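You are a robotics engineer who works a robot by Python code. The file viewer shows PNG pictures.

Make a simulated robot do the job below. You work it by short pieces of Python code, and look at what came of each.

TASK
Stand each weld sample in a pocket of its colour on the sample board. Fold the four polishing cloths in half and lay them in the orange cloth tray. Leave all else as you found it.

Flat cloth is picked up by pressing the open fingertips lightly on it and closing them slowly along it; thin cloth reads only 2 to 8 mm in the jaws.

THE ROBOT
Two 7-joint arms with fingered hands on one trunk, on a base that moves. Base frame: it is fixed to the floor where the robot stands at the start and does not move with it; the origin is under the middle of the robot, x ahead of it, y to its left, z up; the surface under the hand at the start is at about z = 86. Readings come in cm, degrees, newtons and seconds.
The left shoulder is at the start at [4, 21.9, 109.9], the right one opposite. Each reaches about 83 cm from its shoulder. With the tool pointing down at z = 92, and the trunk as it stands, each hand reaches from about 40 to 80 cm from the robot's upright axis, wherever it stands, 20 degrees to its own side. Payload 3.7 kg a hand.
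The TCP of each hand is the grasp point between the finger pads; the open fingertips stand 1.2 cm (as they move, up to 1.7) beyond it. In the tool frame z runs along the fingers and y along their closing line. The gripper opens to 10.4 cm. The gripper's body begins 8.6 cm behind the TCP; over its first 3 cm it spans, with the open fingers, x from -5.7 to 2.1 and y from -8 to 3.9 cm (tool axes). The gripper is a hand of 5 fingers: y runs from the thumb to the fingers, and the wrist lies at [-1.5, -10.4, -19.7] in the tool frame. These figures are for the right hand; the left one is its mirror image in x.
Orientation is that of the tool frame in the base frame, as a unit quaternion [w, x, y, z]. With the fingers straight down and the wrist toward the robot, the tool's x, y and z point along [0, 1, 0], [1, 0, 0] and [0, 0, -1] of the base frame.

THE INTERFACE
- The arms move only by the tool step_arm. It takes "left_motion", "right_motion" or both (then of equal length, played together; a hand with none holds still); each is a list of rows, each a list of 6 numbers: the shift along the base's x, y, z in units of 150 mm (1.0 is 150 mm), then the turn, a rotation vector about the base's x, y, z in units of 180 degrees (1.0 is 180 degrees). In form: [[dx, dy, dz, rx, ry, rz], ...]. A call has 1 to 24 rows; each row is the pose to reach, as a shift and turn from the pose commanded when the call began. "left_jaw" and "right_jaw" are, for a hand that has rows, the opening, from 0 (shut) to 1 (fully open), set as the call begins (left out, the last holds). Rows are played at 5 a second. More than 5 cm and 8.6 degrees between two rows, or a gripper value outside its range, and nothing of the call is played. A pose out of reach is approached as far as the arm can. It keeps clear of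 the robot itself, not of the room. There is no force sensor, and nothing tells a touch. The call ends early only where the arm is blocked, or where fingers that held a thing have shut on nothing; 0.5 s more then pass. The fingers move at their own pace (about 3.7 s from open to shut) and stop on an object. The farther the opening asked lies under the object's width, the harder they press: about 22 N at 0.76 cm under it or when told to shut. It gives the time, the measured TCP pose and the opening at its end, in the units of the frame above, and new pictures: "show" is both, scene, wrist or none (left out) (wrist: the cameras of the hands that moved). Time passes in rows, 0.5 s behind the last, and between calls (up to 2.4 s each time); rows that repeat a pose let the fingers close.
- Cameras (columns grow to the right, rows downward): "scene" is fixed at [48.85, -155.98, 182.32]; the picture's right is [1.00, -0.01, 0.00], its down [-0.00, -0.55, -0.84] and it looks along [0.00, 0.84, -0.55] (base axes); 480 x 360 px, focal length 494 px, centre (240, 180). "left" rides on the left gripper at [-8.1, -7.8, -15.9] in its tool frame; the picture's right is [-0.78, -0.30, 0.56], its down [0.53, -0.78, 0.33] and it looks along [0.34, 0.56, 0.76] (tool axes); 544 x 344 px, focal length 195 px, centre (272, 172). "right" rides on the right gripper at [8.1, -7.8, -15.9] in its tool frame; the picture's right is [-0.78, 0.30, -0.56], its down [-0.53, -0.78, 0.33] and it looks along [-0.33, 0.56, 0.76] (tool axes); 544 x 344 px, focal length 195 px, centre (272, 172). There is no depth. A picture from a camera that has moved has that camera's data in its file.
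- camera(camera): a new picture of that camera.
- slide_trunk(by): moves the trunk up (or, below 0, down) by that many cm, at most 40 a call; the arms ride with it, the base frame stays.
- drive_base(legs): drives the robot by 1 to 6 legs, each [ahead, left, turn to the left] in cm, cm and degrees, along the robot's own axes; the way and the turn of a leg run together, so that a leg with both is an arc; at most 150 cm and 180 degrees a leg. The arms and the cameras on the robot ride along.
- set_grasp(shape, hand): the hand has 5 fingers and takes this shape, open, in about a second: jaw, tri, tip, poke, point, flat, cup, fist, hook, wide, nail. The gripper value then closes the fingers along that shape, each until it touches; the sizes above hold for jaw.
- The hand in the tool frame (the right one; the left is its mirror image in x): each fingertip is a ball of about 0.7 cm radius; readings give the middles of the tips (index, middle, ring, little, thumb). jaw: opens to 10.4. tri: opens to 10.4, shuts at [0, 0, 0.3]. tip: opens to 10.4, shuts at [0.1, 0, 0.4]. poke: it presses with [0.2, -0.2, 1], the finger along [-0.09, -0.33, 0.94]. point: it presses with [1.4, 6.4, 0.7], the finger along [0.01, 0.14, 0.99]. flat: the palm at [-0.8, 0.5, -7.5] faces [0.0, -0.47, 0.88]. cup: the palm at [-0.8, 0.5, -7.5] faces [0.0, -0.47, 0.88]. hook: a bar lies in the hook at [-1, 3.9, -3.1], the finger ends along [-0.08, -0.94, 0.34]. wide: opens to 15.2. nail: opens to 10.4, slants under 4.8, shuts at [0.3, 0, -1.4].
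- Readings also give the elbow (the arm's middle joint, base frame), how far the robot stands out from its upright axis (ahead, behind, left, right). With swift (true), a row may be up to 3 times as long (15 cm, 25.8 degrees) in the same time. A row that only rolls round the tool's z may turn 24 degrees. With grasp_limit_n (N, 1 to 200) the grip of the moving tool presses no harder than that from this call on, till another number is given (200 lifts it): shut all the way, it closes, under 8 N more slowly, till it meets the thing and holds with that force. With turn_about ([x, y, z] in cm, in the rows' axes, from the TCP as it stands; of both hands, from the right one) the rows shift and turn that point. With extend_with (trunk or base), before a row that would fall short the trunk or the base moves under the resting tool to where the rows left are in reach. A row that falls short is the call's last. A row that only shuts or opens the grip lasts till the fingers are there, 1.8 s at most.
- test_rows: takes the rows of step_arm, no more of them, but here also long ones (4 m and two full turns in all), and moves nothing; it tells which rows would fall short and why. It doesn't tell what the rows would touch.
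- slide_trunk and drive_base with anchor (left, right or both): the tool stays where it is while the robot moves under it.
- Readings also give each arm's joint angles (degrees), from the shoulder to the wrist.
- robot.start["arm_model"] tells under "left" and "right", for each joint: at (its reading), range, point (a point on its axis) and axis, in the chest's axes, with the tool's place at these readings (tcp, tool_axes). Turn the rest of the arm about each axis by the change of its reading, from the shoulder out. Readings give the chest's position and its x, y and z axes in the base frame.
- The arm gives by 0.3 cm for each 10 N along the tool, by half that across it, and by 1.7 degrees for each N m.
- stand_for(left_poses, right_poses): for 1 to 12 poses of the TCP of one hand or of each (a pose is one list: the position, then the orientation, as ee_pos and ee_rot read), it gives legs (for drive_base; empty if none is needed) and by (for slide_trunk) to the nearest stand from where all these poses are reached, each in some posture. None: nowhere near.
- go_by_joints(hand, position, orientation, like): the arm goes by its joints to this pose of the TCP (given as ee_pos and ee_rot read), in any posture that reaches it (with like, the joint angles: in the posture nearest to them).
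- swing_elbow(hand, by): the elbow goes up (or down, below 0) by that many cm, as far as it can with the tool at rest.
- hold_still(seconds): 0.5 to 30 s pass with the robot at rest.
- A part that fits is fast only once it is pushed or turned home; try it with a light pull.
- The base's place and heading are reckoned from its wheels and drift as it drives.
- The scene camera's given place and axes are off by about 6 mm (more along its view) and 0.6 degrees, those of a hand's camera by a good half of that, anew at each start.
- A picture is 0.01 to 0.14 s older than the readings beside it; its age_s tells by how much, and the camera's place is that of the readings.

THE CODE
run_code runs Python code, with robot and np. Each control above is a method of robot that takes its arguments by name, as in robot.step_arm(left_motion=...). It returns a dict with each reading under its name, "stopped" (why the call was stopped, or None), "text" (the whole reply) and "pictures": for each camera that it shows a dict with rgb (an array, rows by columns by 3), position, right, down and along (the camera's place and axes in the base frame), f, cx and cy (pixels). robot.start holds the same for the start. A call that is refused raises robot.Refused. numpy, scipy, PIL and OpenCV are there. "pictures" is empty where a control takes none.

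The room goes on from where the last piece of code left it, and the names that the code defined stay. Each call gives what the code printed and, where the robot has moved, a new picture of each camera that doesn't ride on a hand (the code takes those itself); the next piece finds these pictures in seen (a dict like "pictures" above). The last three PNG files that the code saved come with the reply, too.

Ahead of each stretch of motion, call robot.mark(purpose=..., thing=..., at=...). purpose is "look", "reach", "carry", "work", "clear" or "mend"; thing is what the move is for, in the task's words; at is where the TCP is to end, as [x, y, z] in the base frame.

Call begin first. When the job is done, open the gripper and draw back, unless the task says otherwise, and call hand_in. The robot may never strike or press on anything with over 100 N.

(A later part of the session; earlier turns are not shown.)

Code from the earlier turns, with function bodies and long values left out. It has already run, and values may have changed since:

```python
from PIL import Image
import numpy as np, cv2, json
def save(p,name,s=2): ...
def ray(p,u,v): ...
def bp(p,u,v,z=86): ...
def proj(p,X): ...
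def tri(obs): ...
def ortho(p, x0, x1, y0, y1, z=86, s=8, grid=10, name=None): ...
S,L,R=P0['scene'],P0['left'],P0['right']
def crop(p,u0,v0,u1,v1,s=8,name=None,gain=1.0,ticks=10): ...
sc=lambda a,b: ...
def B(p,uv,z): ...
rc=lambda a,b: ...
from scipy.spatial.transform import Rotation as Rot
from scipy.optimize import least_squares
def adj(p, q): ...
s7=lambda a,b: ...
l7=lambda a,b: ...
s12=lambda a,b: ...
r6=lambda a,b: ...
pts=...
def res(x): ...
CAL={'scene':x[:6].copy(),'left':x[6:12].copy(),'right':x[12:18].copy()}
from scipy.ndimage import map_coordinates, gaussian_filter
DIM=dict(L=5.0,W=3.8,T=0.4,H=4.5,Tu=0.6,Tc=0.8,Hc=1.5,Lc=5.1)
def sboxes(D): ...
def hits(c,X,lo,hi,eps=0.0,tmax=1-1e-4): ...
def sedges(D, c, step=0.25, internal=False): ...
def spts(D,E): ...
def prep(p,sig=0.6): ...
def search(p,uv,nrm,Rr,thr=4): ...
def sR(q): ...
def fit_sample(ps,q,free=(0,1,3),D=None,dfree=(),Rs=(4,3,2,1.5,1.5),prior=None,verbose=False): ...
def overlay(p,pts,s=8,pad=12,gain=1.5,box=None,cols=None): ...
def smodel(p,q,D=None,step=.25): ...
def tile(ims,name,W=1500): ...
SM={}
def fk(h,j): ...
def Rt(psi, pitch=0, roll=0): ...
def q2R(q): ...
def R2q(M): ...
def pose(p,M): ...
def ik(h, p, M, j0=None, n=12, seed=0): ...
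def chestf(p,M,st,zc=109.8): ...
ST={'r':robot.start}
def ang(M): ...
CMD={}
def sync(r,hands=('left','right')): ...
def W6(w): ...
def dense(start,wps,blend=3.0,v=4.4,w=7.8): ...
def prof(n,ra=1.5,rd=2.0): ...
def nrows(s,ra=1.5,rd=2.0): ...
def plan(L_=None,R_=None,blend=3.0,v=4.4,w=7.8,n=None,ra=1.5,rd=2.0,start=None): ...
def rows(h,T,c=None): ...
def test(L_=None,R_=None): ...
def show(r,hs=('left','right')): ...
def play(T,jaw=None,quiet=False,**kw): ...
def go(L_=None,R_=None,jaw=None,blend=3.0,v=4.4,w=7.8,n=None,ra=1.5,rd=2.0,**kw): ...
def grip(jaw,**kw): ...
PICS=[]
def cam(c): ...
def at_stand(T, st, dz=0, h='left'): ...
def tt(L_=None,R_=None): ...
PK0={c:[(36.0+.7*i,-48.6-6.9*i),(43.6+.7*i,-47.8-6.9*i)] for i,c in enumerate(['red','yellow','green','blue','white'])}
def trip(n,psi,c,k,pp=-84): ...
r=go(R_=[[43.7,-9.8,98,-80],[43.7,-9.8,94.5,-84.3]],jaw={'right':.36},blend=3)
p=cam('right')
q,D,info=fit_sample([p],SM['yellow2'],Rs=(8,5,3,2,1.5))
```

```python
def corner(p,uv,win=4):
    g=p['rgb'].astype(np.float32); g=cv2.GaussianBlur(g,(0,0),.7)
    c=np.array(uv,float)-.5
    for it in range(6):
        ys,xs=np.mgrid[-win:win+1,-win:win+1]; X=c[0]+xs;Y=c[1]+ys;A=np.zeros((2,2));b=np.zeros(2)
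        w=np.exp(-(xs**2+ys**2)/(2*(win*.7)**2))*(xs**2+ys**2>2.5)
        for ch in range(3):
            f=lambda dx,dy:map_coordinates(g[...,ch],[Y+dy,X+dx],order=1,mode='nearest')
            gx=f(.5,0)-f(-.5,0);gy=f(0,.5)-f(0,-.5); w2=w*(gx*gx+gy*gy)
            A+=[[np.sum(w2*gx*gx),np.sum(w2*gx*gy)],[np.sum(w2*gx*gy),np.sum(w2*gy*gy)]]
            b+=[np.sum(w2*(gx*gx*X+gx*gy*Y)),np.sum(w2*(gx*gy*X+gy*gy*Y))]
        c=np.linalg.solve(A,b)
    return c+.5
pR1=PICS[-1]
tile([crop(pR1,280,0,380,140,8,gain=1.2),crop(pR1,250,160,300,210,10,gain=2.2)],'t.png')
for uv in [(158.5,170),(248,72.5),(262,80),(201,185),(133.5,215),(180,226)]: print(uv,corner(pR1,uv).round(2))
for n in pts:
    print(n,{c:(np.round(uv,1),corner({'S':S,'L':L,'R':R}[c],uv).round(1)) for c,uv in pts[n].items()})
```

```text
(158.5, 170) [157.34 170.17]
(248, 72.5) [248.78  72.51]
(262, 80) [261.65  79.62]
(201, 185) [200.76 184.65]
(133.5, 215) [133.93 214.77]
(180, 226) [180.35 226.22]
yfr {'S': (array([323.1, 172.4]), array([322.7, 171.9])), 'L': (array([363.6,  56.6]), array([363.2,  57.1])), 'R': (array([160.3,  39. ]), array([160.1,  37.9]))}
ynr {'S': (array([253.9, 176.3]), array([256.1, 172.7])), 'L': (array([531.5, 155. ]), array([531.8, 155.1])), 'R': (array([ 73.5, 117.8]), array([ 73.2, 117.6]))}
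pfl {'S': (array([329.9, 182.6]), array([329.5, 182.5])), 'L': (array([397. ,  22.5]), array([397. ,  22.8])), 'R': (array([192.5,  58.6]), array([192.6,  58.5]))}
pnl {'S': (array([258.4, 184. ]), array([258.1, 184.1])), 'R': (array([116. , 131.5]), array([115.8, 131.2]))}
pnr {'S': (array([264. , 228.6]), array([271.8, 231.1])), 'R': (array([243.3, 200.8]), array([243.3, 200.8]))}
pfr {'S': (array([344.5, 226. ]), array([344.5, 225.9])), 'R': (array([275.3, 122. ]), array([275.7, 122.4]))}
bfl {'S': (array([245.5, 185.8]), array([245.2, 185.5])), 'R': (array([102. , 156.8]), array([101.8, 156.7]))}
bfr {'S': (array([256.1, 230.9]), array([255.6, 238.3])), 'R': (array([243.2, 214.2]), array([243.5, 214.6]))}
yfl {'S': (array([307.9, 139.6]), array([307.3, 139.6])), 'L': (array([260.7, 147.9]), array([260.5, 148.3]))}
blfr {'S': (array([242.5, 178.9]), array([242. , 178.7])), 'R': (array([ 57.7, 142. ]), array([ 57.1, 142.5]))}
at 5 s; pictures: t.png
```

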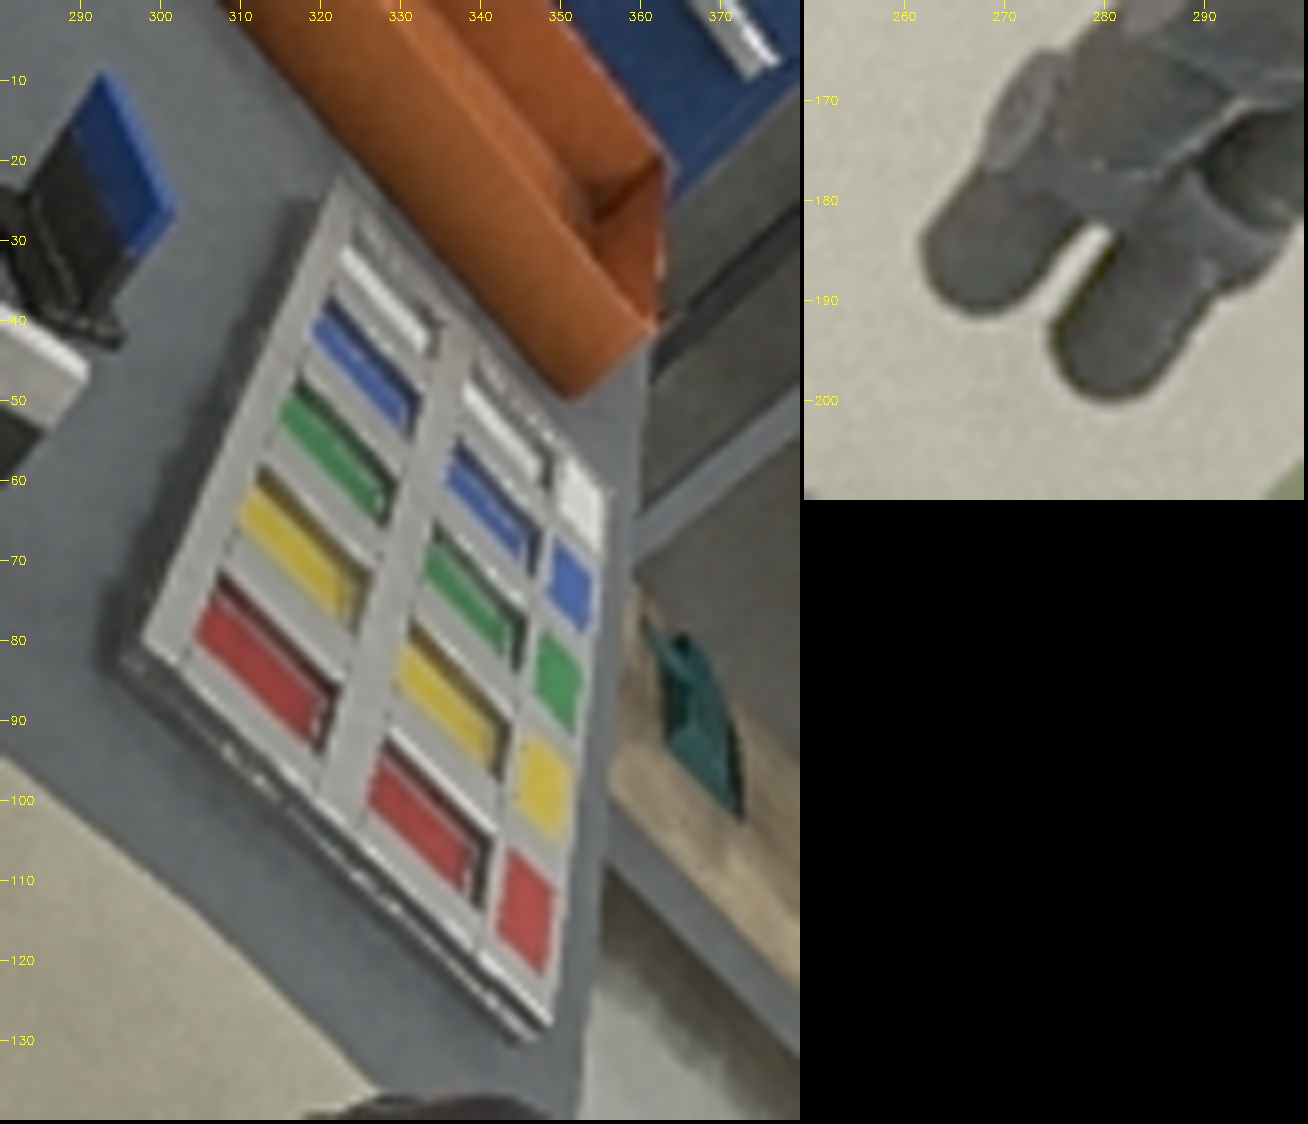

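```python
RAW={'S':('scene',S,robot.start),'L':('left',L,robot.start),'R':('right',R,robot.start),'R1':('right',pR1['raw'],pR1['rd'])}
OB=[]
for n in pts:
    for c,uv in pts[n].items():
        cc=corner(RAW[c][1],uv); OB.append((c,n,cc if np.linalg.norm(cc-uv)<1.3 else np.array(uv)))
for n,uv in dict(pnl=(157.34,170.17),pnr=(248.78,72.51),bfr=(261.65,79.62),bfl=(200.76,184.65),ynr=(133.93,214.77),blfr=(180.35,226.22)).items(): OB.append(('R1',n,np.array(uv)))
OB+=[('S','B_fl',np.array(sc(546,262))),('S','B_nl',np.array(sc(63,298))),('R1','B_fl',np.array([280+140/8,642/8])),('R1','B_nl',np.array([280+555/8,1022/8])),
     ('S','B_fr',np.array(sc(673,1056))),('R1','B_fr',np.array([280+341/8,173/8])),('S','B_nr',np.array(sc(65,1113))),('R1','B_nr',np.array([280+616/8,487/8]))]
TIPS=[('R1',np.array([.93,2.62,.39]),np.array([267.6,185.8])),('R1',np.array([-.88,2.62,.44]),np.array([280.9,194.4]))]
def toolT(rd,h): return np.array(rd[h+'_ee_pos']),q2R(rd[h+'_ee_rot'])
def wadj(p,e):
    # world-side error of the arm's pose: shift e[:3], turn e[3:] about the camera
    M=Rot.from_rotvec(np.radians(e[3:6])).as_matrix();o=dict(p);o['position']=p['position']+e[:3]
    for k in('right','down','along'):o[k]=M@p[k]
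    return o
def bundle(verbose=True):
    nm=sorted({o[1] for o in OB}); ks=[k for k in RAW if RAW[k][0]!='scene']
    def un(x):
        cal={'scene':x[:6],'left':x[6:12],'right':x[12:18]}; zt,zb=x[18:20]; E={k:x[20+6*i:26+6*i] for i,k in enumerate(ks)}; o=20+6*len(ks)
        X={n:np.r_[x[o+2*i:o+2*i+2],zb if n.startswith('B_') else zt+.15] for i,n in enumerate(nm)}
        return cal,zt,zb,E,X
    def rs(x):
        cal,zt,zb,E,X=un(x); C0={k:adj(v[1],cal[v[0]]) for k,v in RAW.items()}; C={k:(wadj(C0[k],E[k]) if k in E else C0[k]) for k in RAW}
        r=[(proj(C[c],X[n])-uv)/(.6 if n.startswith('B_') else .4) for c,n,uv in OB]
        for c,t,uv in TIPS:
            p0,M=toolT(RAW[c][2],RAW[c][0]); r.append((proj(C0[c],p0+M@t)-uv)/.8)
        r+=[cal['scene']/np.array([.5,.5,.9,.45,.45,.45]),cal['left']/.33,cal['right']/.33,[(zt-86)/.7,(zb-zt-1.2)/.5]]+[E[k]/np.array([.22,.22,.22,.3,.3,.3]) for k in ks]
        return np.concatenate(r)
    x0=np.r_[CAL['scene'],CAL['left'],CAL['right'],86.2,87.4,np.zeros(6*len(ks)),np.concatenate([[bp(RAW[c][1],*uv)[:2] for c,n,uv in OB if n==m][0] for m in nm])]
    f=least_squares(rs,x0); cal,zt,zb,E,X=un(f.x); sd=np.sqrt(np.diag(np.linalg.inv(f.jac.T@f.jac)))
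    if verbose:
        print({k:v.round(2) for k,v in cal.items()},'zt',zt.round(2),sd[18].round(2),'zb',zb.round(2),sd[19].round(2)); print({k:v.round(2) for k,v in E.items()})
        print('big res',[(c,n,f.fun[2*i:2*i+2].round(1)) for i,(c,n,uv) in enumerate(OB) if np.abs(f.fun[2*i:2*i+2]).max()>1.5],'tips',f.fun[2*len(OB):2*len(OB)+2*len(TIPS)].round(1))
    return cal,zt,zb,E,X
cal,zt,zb,E,X=bundle(); print({k:v.round(1) for k,v in X.items()})
CAL.update(cal)
def recal(p):
    o=adj(p['raw'],CAL[p['name']]); o.update(raw=p['raw'],name=p['name'],rd=p['rd']); return o
def score(p,q,D=None):
    D=D or DIM;q=np.array(q,float);M=sR(q);E=sedges(D,M.T@(p['position']-q[:3]));X=spts(D,E);uv=proj(p,X@M.T+q[:3])
    T=np.eye(3)[E[:,1].astype(int)]*.05; tg=proj(p,(X+T)@M.T+q[:3])-uv; tg/=np.linalg.norm(tg,axis=1)[:,None]+1e-9
    return uv,np.stack([-tg[:,1],tg[:,0]],1),E
def coarse(p,q,rng=1.2,st=.1,dyaw=(-4,0,4)):
    g=prep(p,.6); best=(-1,None); q=np.array(q,float)
    ds=np.array([[a,b,0] for a in np.arange(-rng,rng+.01,st) for b in np.arange(-rng,rng+.01,st)])
    for dy in dyaw:
        q1=q.copy();q1[3]+=dy; uv,n,E=score(p,q1); X=spts(DIM,E)@sR(q1).T+q1[:3]
        UV=proj(p,X[None]+ds[:,None]); 
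        f=lambda Q:np.stack([map_coordinates(g[...,c],[Q[...,1]-.5,Q[...,0]-.5],order=1,mode='nearest') for c in range(3)],-1)
        G=np.linalg.norm(f(UV+n)-f(UV-n),axis=-1); s=np.minimum(G,30).mean(1); i=s.argmax()
        if s[i]>best[0]: q2=q1.copy();q2[:3]+=ds[i];best=(s[i],q2)
    return best[1]
p=recal(pR1); q=SM['yellow2'].copy(); q[2]=zt; q=coarse(p,q)
q,D,info=fit_sample([p],q,Rs=(2,1.5,1.5));print(q.round(2),info)
q2,D,info=fit_sample([p],q,free=(0,1,2,3),Rs=(2,1.5,1.5));print(q2.round(2),info)
tile([overlay(p,[smodel(p,q),smodel(p,q2)],pad=15,s=12)],'t.png')
```

```text
{'scene': array([-0.3 , -0.46,  0.13,  0.18, -0.39,  0.26]), 'left': array([-0.22,  0.21,  0.31, -0.29, -0.13, -0.18]), 'right': array([ 0.1 , -0.21,  0.37, -0.06, -0.1 ,  0.13])} zt 86.24 0.25 zb 87.78 0.27
{'L': array([ 0.03,  0.17, -0.08,  0.07,  0.07,  0.28]), 'R': array([ 0.06, -0.15, -0.01, -0.1 ,  0.04, -0.04]), 'R1': array([-0.04, -0.07,  0.  ,  0.03, -0.1 , -0.11])}
big res [('S', 'bfl', array([-0.6,  2.1])), ('R', 'bfl', array([0.7, 1.6])), ('R1', 'bfl', array([-1.6,  1.1]))] tips [ 0.1 -0.2 -0.3 -0. ]
{'B_fl': array([ 47.5, -43.1,  87.8]), 'B_fr': array([ 51.3, -79.1,  87.8]), 'B_nl': array([ 30. , -45.2,  87.8]), 'B_nr': array([ 33.8, -81. ,  87.8]), 'bfl': array([ 49.9, -11.3,  86.4]), 'bfr': array([ 53.1, -36. ,  86.4]), 'blfr': array([48.9, -6.1, 86.4]), 'pfl': array([80. , -9. , 86.4]), 'pfr': array([ 80.8, -34.1,  86.4]), 'pnl': array([54.7, -9.8, 86.4]), 'pnr': array([ 55.6, -34.8,  86.4]), 'yfl': array([75.8, 22.3, 86.4]), 'yfr': array([78.5, -2.1, 86.4]), 'ynr': array([53.2, -4.8, 86.4])}
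[43.7  -9.49 86.24  5.9 ] {'n': 99, 'inl': 73, 'tot': 113}
[43.6  -9.67 85.72  5.73] {'n': 103, 'inl': 87, 'tot': 113}
at 5 s; pictures: t.png
```

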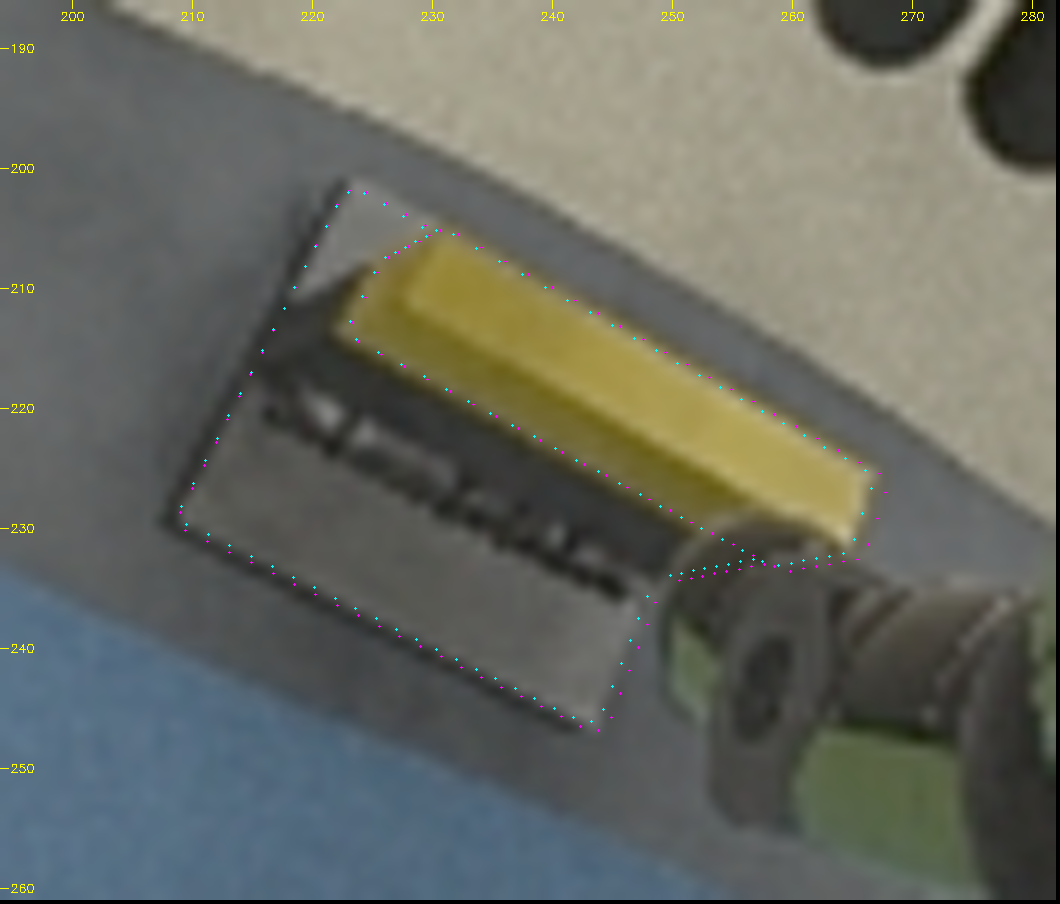

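```python
ZT=86.24
r=go(R_=[[43.7,-9.5,90.2,-84.2]],v=2.5,jaw={'right':.3})
r=grip({'right':0},grasp_limit_n=15);print(r['right_fingertips'])
pG=cam('right')
q=coarse(pG,[43.7,-9.5,ZT,5.8],.6);q,D,info=fit_sample([pG],q,Rs=(2,1.5,1.5));print(q.round(2),info)
save(pG,'w.png',2);tile([overlay(pG,[smodel(pG,q)],pad=15,s=12,gain=1.8)],'t.png')
```

```text
right pos [43.56, -9.4, 90.31] ang [-83.8   0.2  -0.1] cmd [ 43.7  -9.5  90.2 -84.2   0.    0. ] w 3.17 j [113.1, 9.4, -116.7, 97.7, -79.4, 101.7, -16.7] elb [33.4, -25.3, 121.29]
t 5.7 stopped None chest [0.26, 0.08, 109.74] base [0.11, -0.21, -0.1]
right pos [43.6, -9.45, 90.33] ang [-83.8   0.1  -0.1] cmd [ 43.7  -9.5  90.2 -84.2   0.    0. ] w 0.54 j [113.1, 9.5, -116.7, 97.8, -79.5, 101.7, -16.7] elb [33.4, -25.39, 121.39]
t 7.8 stopped None chest [0.28, 0.07, 109.74] base [0.11, -0.21, -0.1]
[[0.95, 0.9, 0.4], [-0.85, 0.91, 0.42], [-2.55, -0.66, -6.1], [-3.58, -0.79, -6.7], [0.0, -0.87, 0.23]]
[43.77 -9.47 86.24  7.03] {'n': 89, 'inl': 53, 'tot': 113}
at 8 s; pictures: scene, w.png, t.png
```

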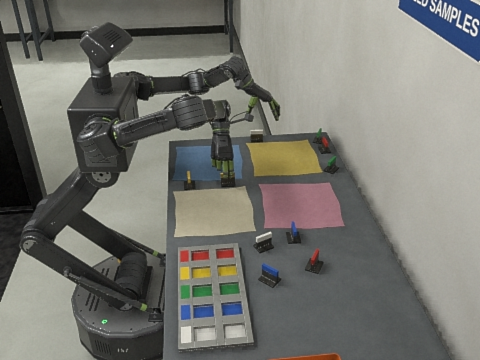

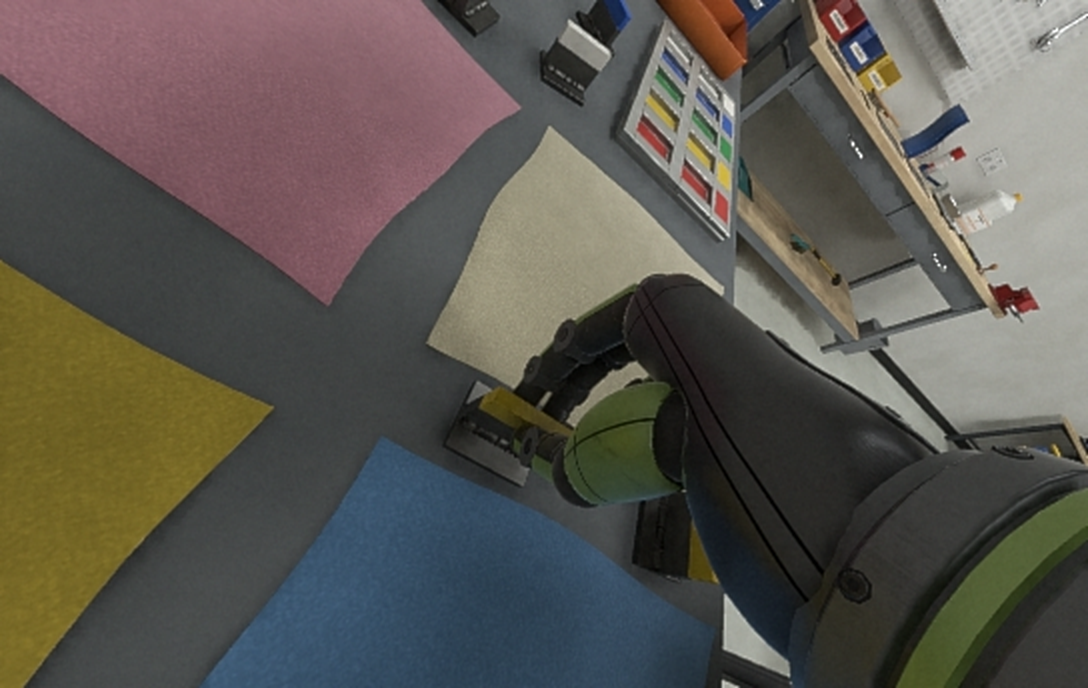

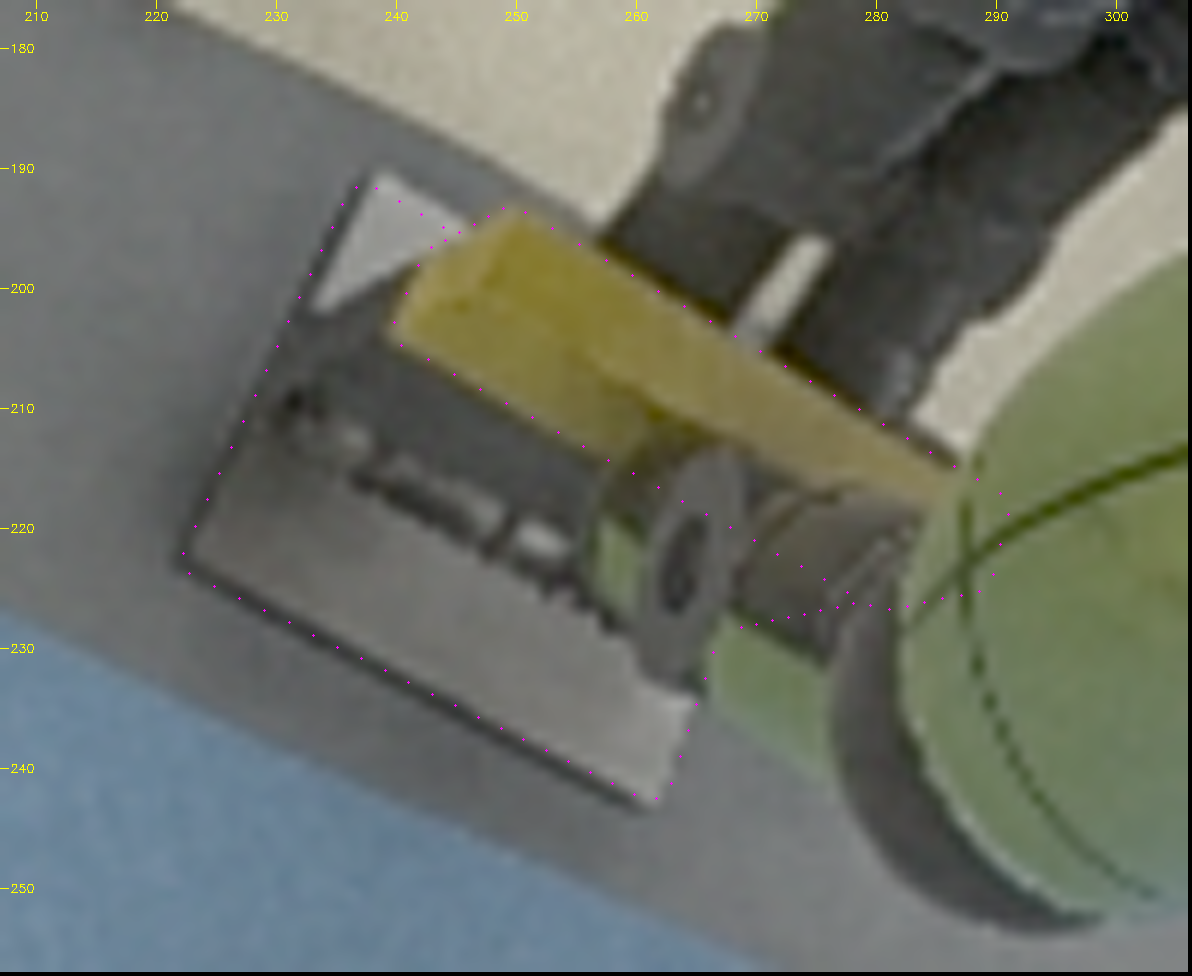

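```python
def sedges(D,c,step=0.2,internal=False):
    bx=sboxes(D);out=[]
    for bi,(lo,hi) in enumerate(bx):
        for ax in range(3):
            a1,a2=[a for a in range(3) if a!=ax]
            for s1 in (0,1):
                for s2 in (0,1):
                    v1=(c[a1]>hi[a1]) if s1 else (c[a1]<lo[a1]); v2=(c[a2]>hi[a2]) if s2 else (c[a2]<lo[a2])
                    if not(v1 or v2): continue
                    o=np.zeros(3)   # direction in which it gets brighter (0: any)
                    if bi==0:
                        if ax==2: continue
                        if v1: o[2]=1 if s2 else -1
                    elif bi==1:
                        if ax!=2 or (v1 and v2): continue
                        if v1: o[a2]=1 if s2 else -1
                        else: o[a1]=1 if s1 else -1
                    elif v1 and v2: continue
                    n=max(1,int((hi[ax]-lo[ax])/step))
                    for t in (np.arange(n)+.5)/n:
                        f=np.zeros(3);f[ax]=t;f[a1]=s1;f[a2]=s2; out.append([bi,ax,*f,*o])
    E=np.array(out); X=spts(D,E); ok=np.ones(len(E),bool)
    for lo,hi in bx: ok&=~hits(c,X,lo,hi,0.01)
    return E[ok]
def profile(p,uv,nrm,Rr,sig=.5):
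    g=prep(p,sig); ts=np.arange(-Rr-.5,Rr+.51,.25)
    Q=uv[:,None]+ts[None,:,None]*nrm[:,None]; tg=np.stack([-nrm[:,1],nrm[:,0]],1);V=0
    for k in (-.8,0,.8):
        Q2=Q+k*tg[:,None]
        V=V+np.stack([map_coordinates(g[...,c],[Q2[...,1]-.5,Q2[...,0]-.5],order=1,mode='nearest') for c in range(3)],-1)/3
    return V[:,4:]-V[:,:-4],ts[2:-2]
def valid(p,uv):
    H,W=p['rgb'].shape[:2]; w=(uv[:,0]>2)&(uv[:,0]<W-2)&(uv[:,1]>2)&(uv[:,1]<H-2)
    if p.get('mask') is not None:
        q=np.clip(uv.astype(int),0,[W-1,H-1]); w&=~p['mask'][q[:,1],q[:,0]]
    return w
def search(p,uv,nrm,Rr,pol=None,thr=3):
    dV,t=profile(p,uv,nrm,Rr); G=np.linalg.norm(dV,axis=-1)
    if pol is not None: G=np.where(pol[:,None]!=0,np.maximum(0,dV.sum(-1)*pol[:,None]/np.sqrt(3)),G)
    pk=(G[:,1:-1]>=G[:,2:])&(G[:,1:-1]>G[:,:-2])
    sco=np.where(pk,np.sqrt(G[:,1:-1])*np.exp(-.5*(t[1:-1]/(Rr*.8))**2),0); i=sco.argmax(1)+1; r=np.arange(len(uv))
    a,b,c=G[r,i-1],G[r,i],G[r,i+1]; off=t[i]+.25*np.clip(.5*(a-c)/np.minimum(a-2*b+c,-1e-6),-1,1)
    return off,np.clip((b-thr)/12,0,1)*(sco.max(1)>0)*valid(p,uv)
def sgeom(p,q,D):
    M=sR(q);E=sedges(D,M.T@(p['position']-q[:3]));X=spts(D,E);uv=proj(p,X@M.T+q[:3])
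    tg=proj(p,(X+np.eye(3)[E[:,1].astype(int)]*.05)@M.T+q[:3])-uv; tg/=np.linalg.norm(tg,axis=1)[:,None]+1e-9
    n=np.stack([-tg[:,1],tg[:,0]],1); pol=np.sign(((proj(p,(X+E[:,5:8]*.05)@M.T+q[:3])-uv)*n).sum(1).round(6))
    return E,X,uv,n,pol
def sobs(p,q,D,Rr):
    E,X,uv,n,pol=sgeom(p,q,D); off,w=search(p,uv,n,Rr,pol); return (p,E,uv+off[:,None]*n,n,w)
def fit_sample(ps,q,free=(0,1,3),D=None,dfree=(),Rs=(2,1.5,1.2),prior=None):
    D=dict(D or DIM); q=np.array(q,float); q0=q.copy()
    for Rr in Rs:
        obs=[sobs(p,q,D,Rr) for p in ps]
        def un(x):
            qq=q.copy();qq[list(free)]=x[:len(free)];DD=dict(D)
            for k,v in zip(dfree,x[len(free):]):DD[k]=v
            return qq,DD
        def rs(x):
            qq,DD=un(x);M=sR(qq)
            r=[w*((proj(p,spts(DD,E)@M.T+qq[:3])-t)*n).sum(1) for p,E,t,n,w in obs]
            if prior is not None: r.append((qq-q0)/np.array(prior)*.3)
            r.append(np.array([(DD[k]-DIM[k])/1.0 for k in dfree]))
            return np.concatenate(r)
        f=least_squares(rs,np.r_[q[list(free)],[D[k] for k in dfree]],loss='cauchy',f_scale=max(.4,Rr/4)); q,D=un(f.x)
    w=np.concatenate([o[4] for o in obs]); r=f.fun[:len(w)]
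    return q,D,dict(n=int((w>.3).sum()),inl=int(((w>.3)&(np.abs(r)<.5*w)).sum()),tot=len(w))
def coarse(p,q,rng=1.2,st=.08,dyaw=(-4,0,4)):
    g=prep(p,.5); best=(-1,None); q=np.array(q,float)
    ds=np.array([[a,b,0] for a in np.arange(-rng,rng+.01,st) for b in np.arange(-rng,rng+.01,st)])
    for dy in dyaw:
        q1=q.copy();q1[3]+=dy; E,X,uv,n,pol=sgeom(p,q1,DIM); X=X@sR(q1).T+q1[:3]; UV=proj(p,X[None]+ds[:,None])
        f=lambda Q:np.stack([map_coordinates(g[...,c],[Q[...,1]-.5,Q[...,0]-.5],order=1,mode='nearest') for c in range(3)],-1)
        dV=f(UV+.8*n)-f(UV-.8*n); G=np.where(pol!=0,np.maximum(0,dV.sum(-1)*pol/np.sqrt(3)),np.linalg.norm(dV,axis=-1))
        s=(np.minimum(G,25)*valid(p,uv)).mean(1); i=s.argmax()
        if s[i]>best[0]: q2=q1.copy();q2[:3]+=ds[i];best=(s[i],q2)
    return best[1]
def polymask(poly,h='right'):
    m=np.zeros((344,544),np.uint8); P_=np.array(poly,float)
    if h=='left': P_[:,0]=544-P_[:,0]
    cv2.fillPoly(m,[P_.round().astype(np.int32)],1); return m>0
HAND=[(311,160),(320,138),(345,135),(470,222),(544,228),(544,344),(393,344),(392,330),(360,296),(340,250)]
def hmask(h,closed=True):
    th=[(255,215),(261,209),(270,211),(283,215),(290,205),(305,192),(335,186),(345,246),(298,257),(280,251),(265,237),(258,233),(254,225)] if closed else [(247,235),(254,227),(264,227),(278,231),(285,212),(305,194),(335,190),(345,248),(298,272),(280,266),(262,260),(250,250)]
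    return polymask(th,h)|polymask(HAND,h)
pG['mask']=hmask('right');pG.pop('_g',None); p1=recal(pR1);p1['mask']=hmask('right',False)
R2=wadj(adj(R,CAL['right']),E['R']) if isinstance(E,dict) else adj(R,CAL['right'])
q,D,info=fit_sample([p1,pG,R2],[43.7,-9.48,ZT,6],free=(0,1,3),dfree=('L','W','T','H','Tc','Hc','Lc','Tu'),Rs=(2,1.5,1.2,1.2));print(q.round(2),{k:round(v,2) for k,v in D.items()},info)
for pp in (p1,pG):
    qq,DD,info=fit_sample([pp],q,free=(0,1,3),D=D,dfree=('L','W','T','H','Tc','Hc','Lc','Tu'),Rs=(1.5,1.2,1.2));print(qq.round(2),{k:round(v,2) for k,v in DD.items()},info)
tile([overlay(pp,[smodel(pp,q,D,.2)],pad=8,s=10,gain=1.8) for pp in (p1,pG,R2)],'t.png')
```

```text
[43.83 -9.49 86.24  5.7 ] {'L': np.float64(4.99), 'W': np.float64(4.03), 'T': np.float64(0.48), 'H': np.float64(4.45), 'Tu': np.float64(0.69), 'Tc': np.float64(0.77), 'Hc': np.float64(1.67), 'Lc': np.float64(4.92)} {'n': 489, 'inl': 425, 'tot': 618}
[43.94 -9.35 86.24  5.58] {'L': np.float64(4.85), 'W': np.float64(3.87), 'T': np.float64(0.86), 'H': np.float64(4.86), 'Tu': np.float64(0.76), 'Tc': np.float64(0.73), 'Hc': np.float64(1.74), 'Lc': np.float64(4.82)} {'n': 177, 'inl': 175, 'tot': 210}
[43.88 -9.39 86.24  5.33] {'L': np.float64(4.91), 'W': np.float64(3.91), 'T': np.float64(0.66), 'H': np.float64(4.62), 'Tu': np.float64(0.7), 'Tc': np.float64(0.77), 'Hc': np.float64(1.6), 'Lc': np.float64(4.87)} {'n': 140, 'inl': 138, 'tot': 191}
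at 8 s; pictures: t.png
```

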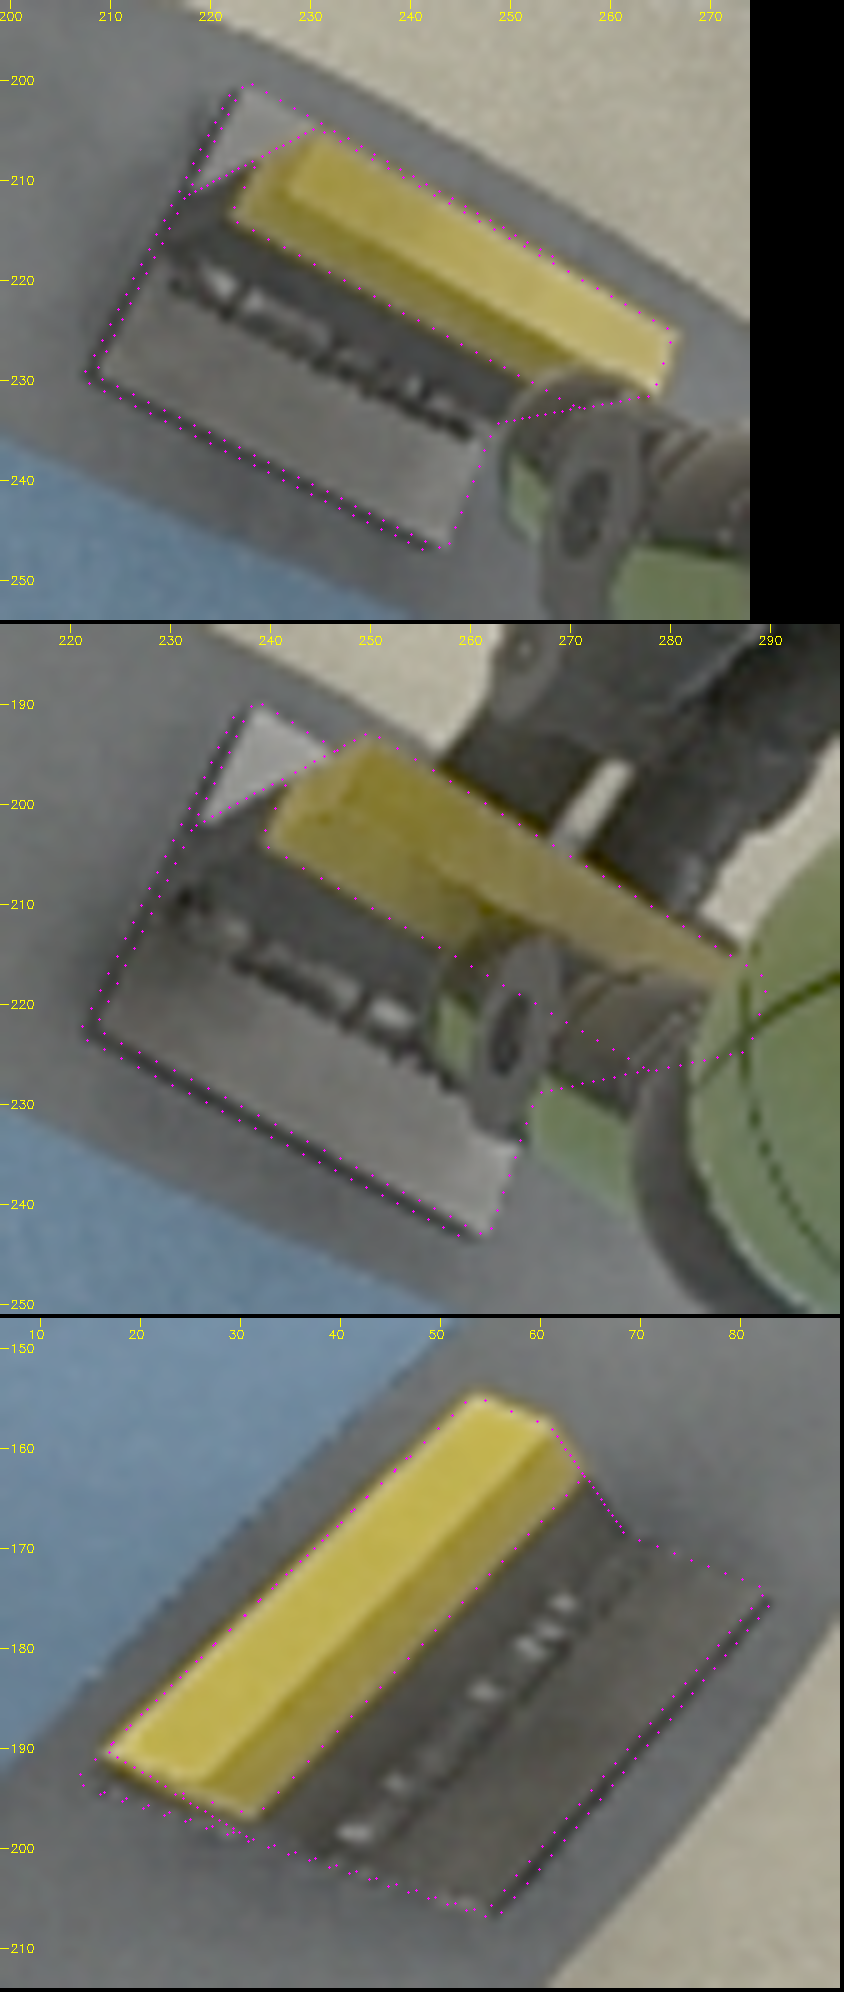

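```python
DIM=dict(L=5.0,W=4.0,T=0.48,H=4.5,Tu=0.7,Tc=0.78,Hc=1.62,Lc=5.0)
S2=adj(S,CAL['scene'])
def ctr(qs,z=87.75): 
    Q=np.array([bp(S2,*sc(*q),z) for q in qs]); return Q.mean(0).round(2),np.linalg.norm(np.diff(Q,axis=0,append=Q[:1]),axis=1).round(2)
print('white far',ctr([(422,915),(598,903),(613,1015),(435,1028)]))
print('blue near',ctr([(184,762),(347,751),(355,855),(187,865)]))
print('red far',ctr([(367,310),(510,301),(518,381),(372,391)]))
print('yellow near',ctr([(171,461),(323,451),(329,537),(175,547)]))
c,_=ctr([(171,461),(323,451),(329,537),(175,547)])
T_=[[43.7,-9.5,95,-84.2],[c[0]+.3,c[1]+2,95,-84],[c[0],c[1],93.4,-84]]
print(tt(R_=T_))
robot.mark(purpose='carry',thing='yellow weld sample',at=[float(c[0]),float(c[1]),91.0])
r=go(R_=T_,blend=3)
pH=cam('right');pH['mask']=hmask('right');save(pH,'w.png',2);crop(pH,150,100,350,300,6,'t.png',1.3);
```

```text
white far (array([ 46.76, -75.68,  87.75]), array([5.37, 4.24, 5.28, 4.26]))
blue near (array([ 38.92, -69.46,  87.75]), array([5.17, 4.29, 5.18, 4.22]))
red far (array([ 43.87, -47.84,  87.75]), array([5.21, 4.33, 5.19, 4.36]))
yellow near (array([ 37.46, -55.63,  87.75]), array([5.27, 4.24, 5.2 , 4.22]))
every row is in reach
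right pos [37.32, -55.59, 93.5] ang [-83.8   0.1  -0.1] cmd [ 37.46 -55.63  93.4  -84.     0.     0.  ] w 0.61 j [131.6, 88.5, -125.6, 109.4, -124.0, 103.0, -81.6] elb [6.6, -53.6, 110.58]
t 11.8 stopped None chest [0.15, -0.15, 109.76] base [0.11, -0.21, -0.1]
at 12 s; pictures: scene, w.png, t.png
```

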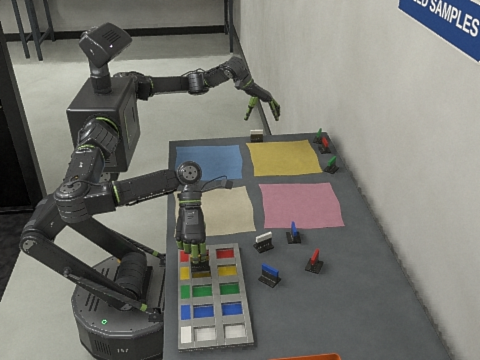

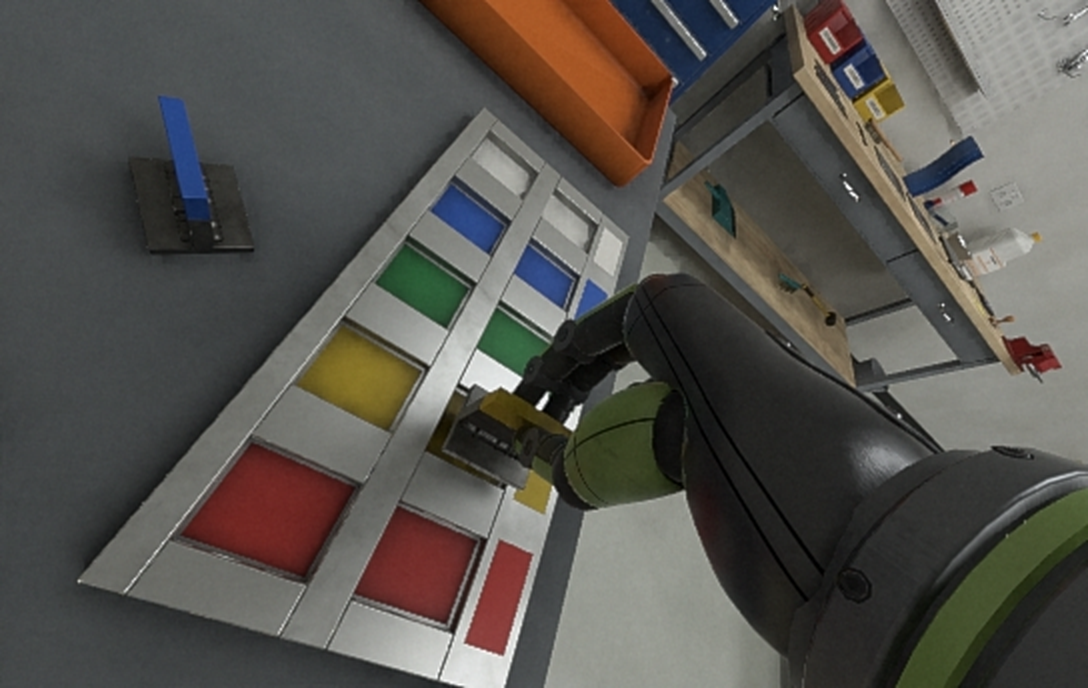

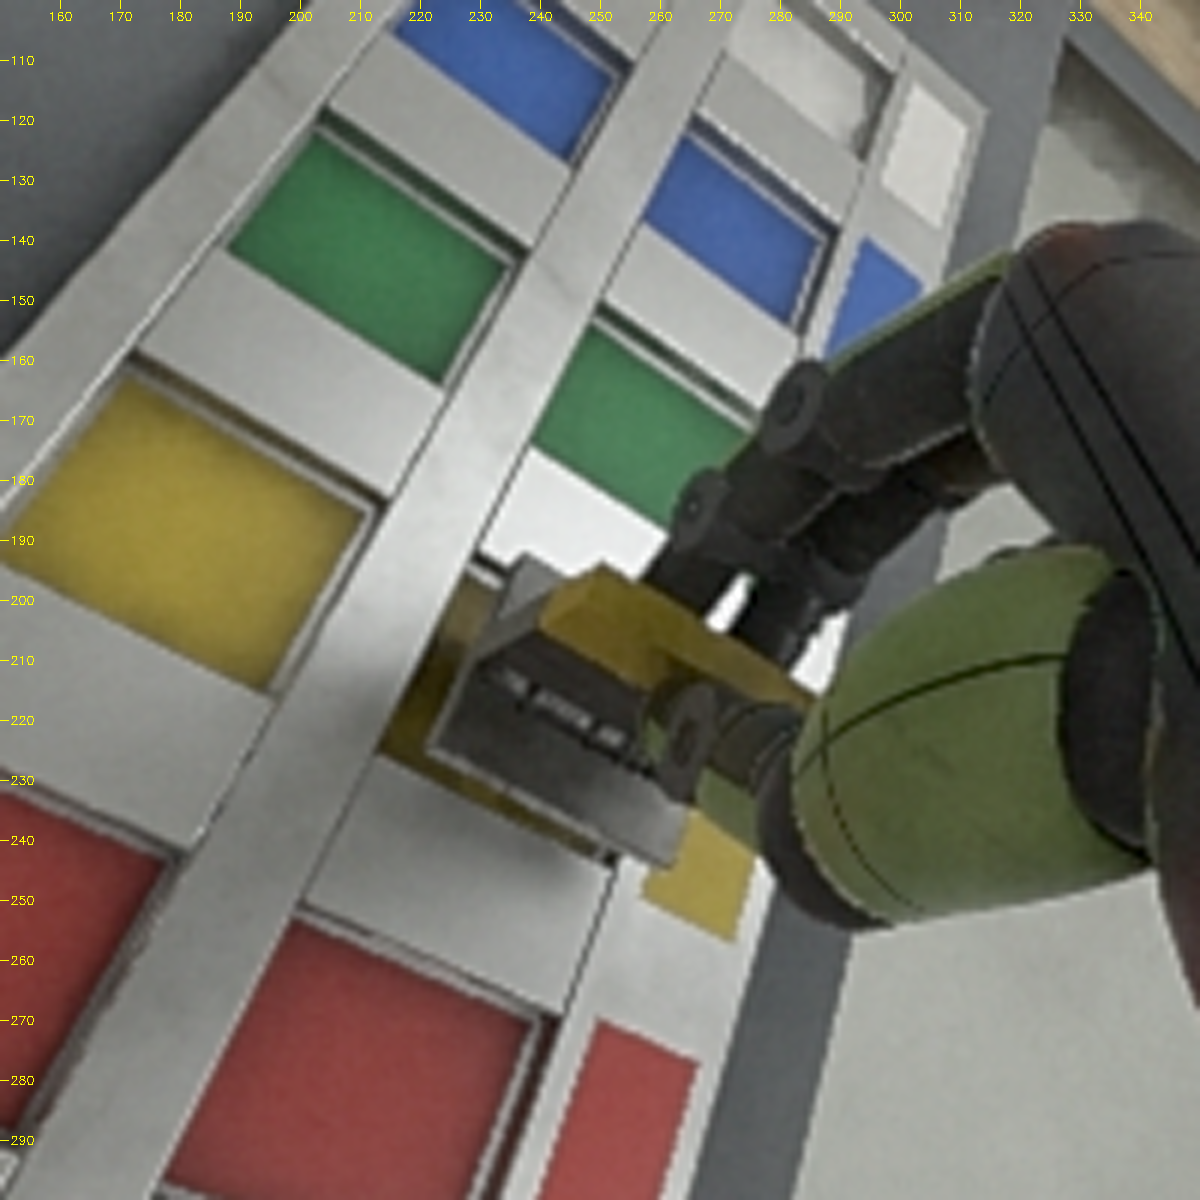

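```python
def rect(p,c,yaw,x0,x1,y0,y1,z,s=40,gain=1.2,lines=()):
    # view in a frame at c turned by yaw; up=+x, left=+y
    W=int((y1-y0)*s);H=int((x1-x0)*s); yy=y1-(np.arange(W)+.5)/s; xx=x1-(np.arange(H)+.5)/s
    X=np.stack([np.repeat(xx[:,None],W,1),np.repeat(yy[None],H,0),np.zeros((H,W))],-1)@Rot.from_euler('z',yaw,degrees=True).as_matrix().T+[c[0],c[1],z]
    uv=proj(p,X).astype(np.float32); im=cv2.remap(p['rgb'],uv[...,0]-.5,uv[...,1]-.5,cv2.INTER_CUBIC)
    im=np.ascontiguousarray((255*(im/255.)**(1/gain)).astype(np.uint8)); st=1 if s>=20 else 5
    for x in np.arange(np.ceil(x0/st)*st,x1,st): r=int((x1-x)*s);cv2.line(im,(0,r),(8,r),(255,255,0),1);cv2.putText(im,'%g'%x,(10,r+4),0,.4,(255,255,0),1)
    for y in np.arange(np.ceil(y0/st)*st,y1,st): cc=int((y1-y)*s);cv2.line(im,(cc,0),(cc,8),(255,255,0),1);cv2.putText(im,'%g'%y,(cc-6,20),0,.4,(255,255,0),1)
    for (a,b,c_,d) in lines: cv2.line(im,(int((y1-b)*s),int((x1-a)*s)),(int((y1-d)*s),int((x1-c_)*s)),(255,0,255),1)
    return im
Image.fromarray(rect(pH,(41.8,-62),6.0,-11,10,-19,19.5,87.75,40)).save('t.png')
crop(pH,70,200,280,344,7,'c1.png',1.3);crop(pH,205,175,295,260,14,'c2.png',1.8);
```

```text
at 12 s; pictures: t.png, c1.png, c2.png
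```

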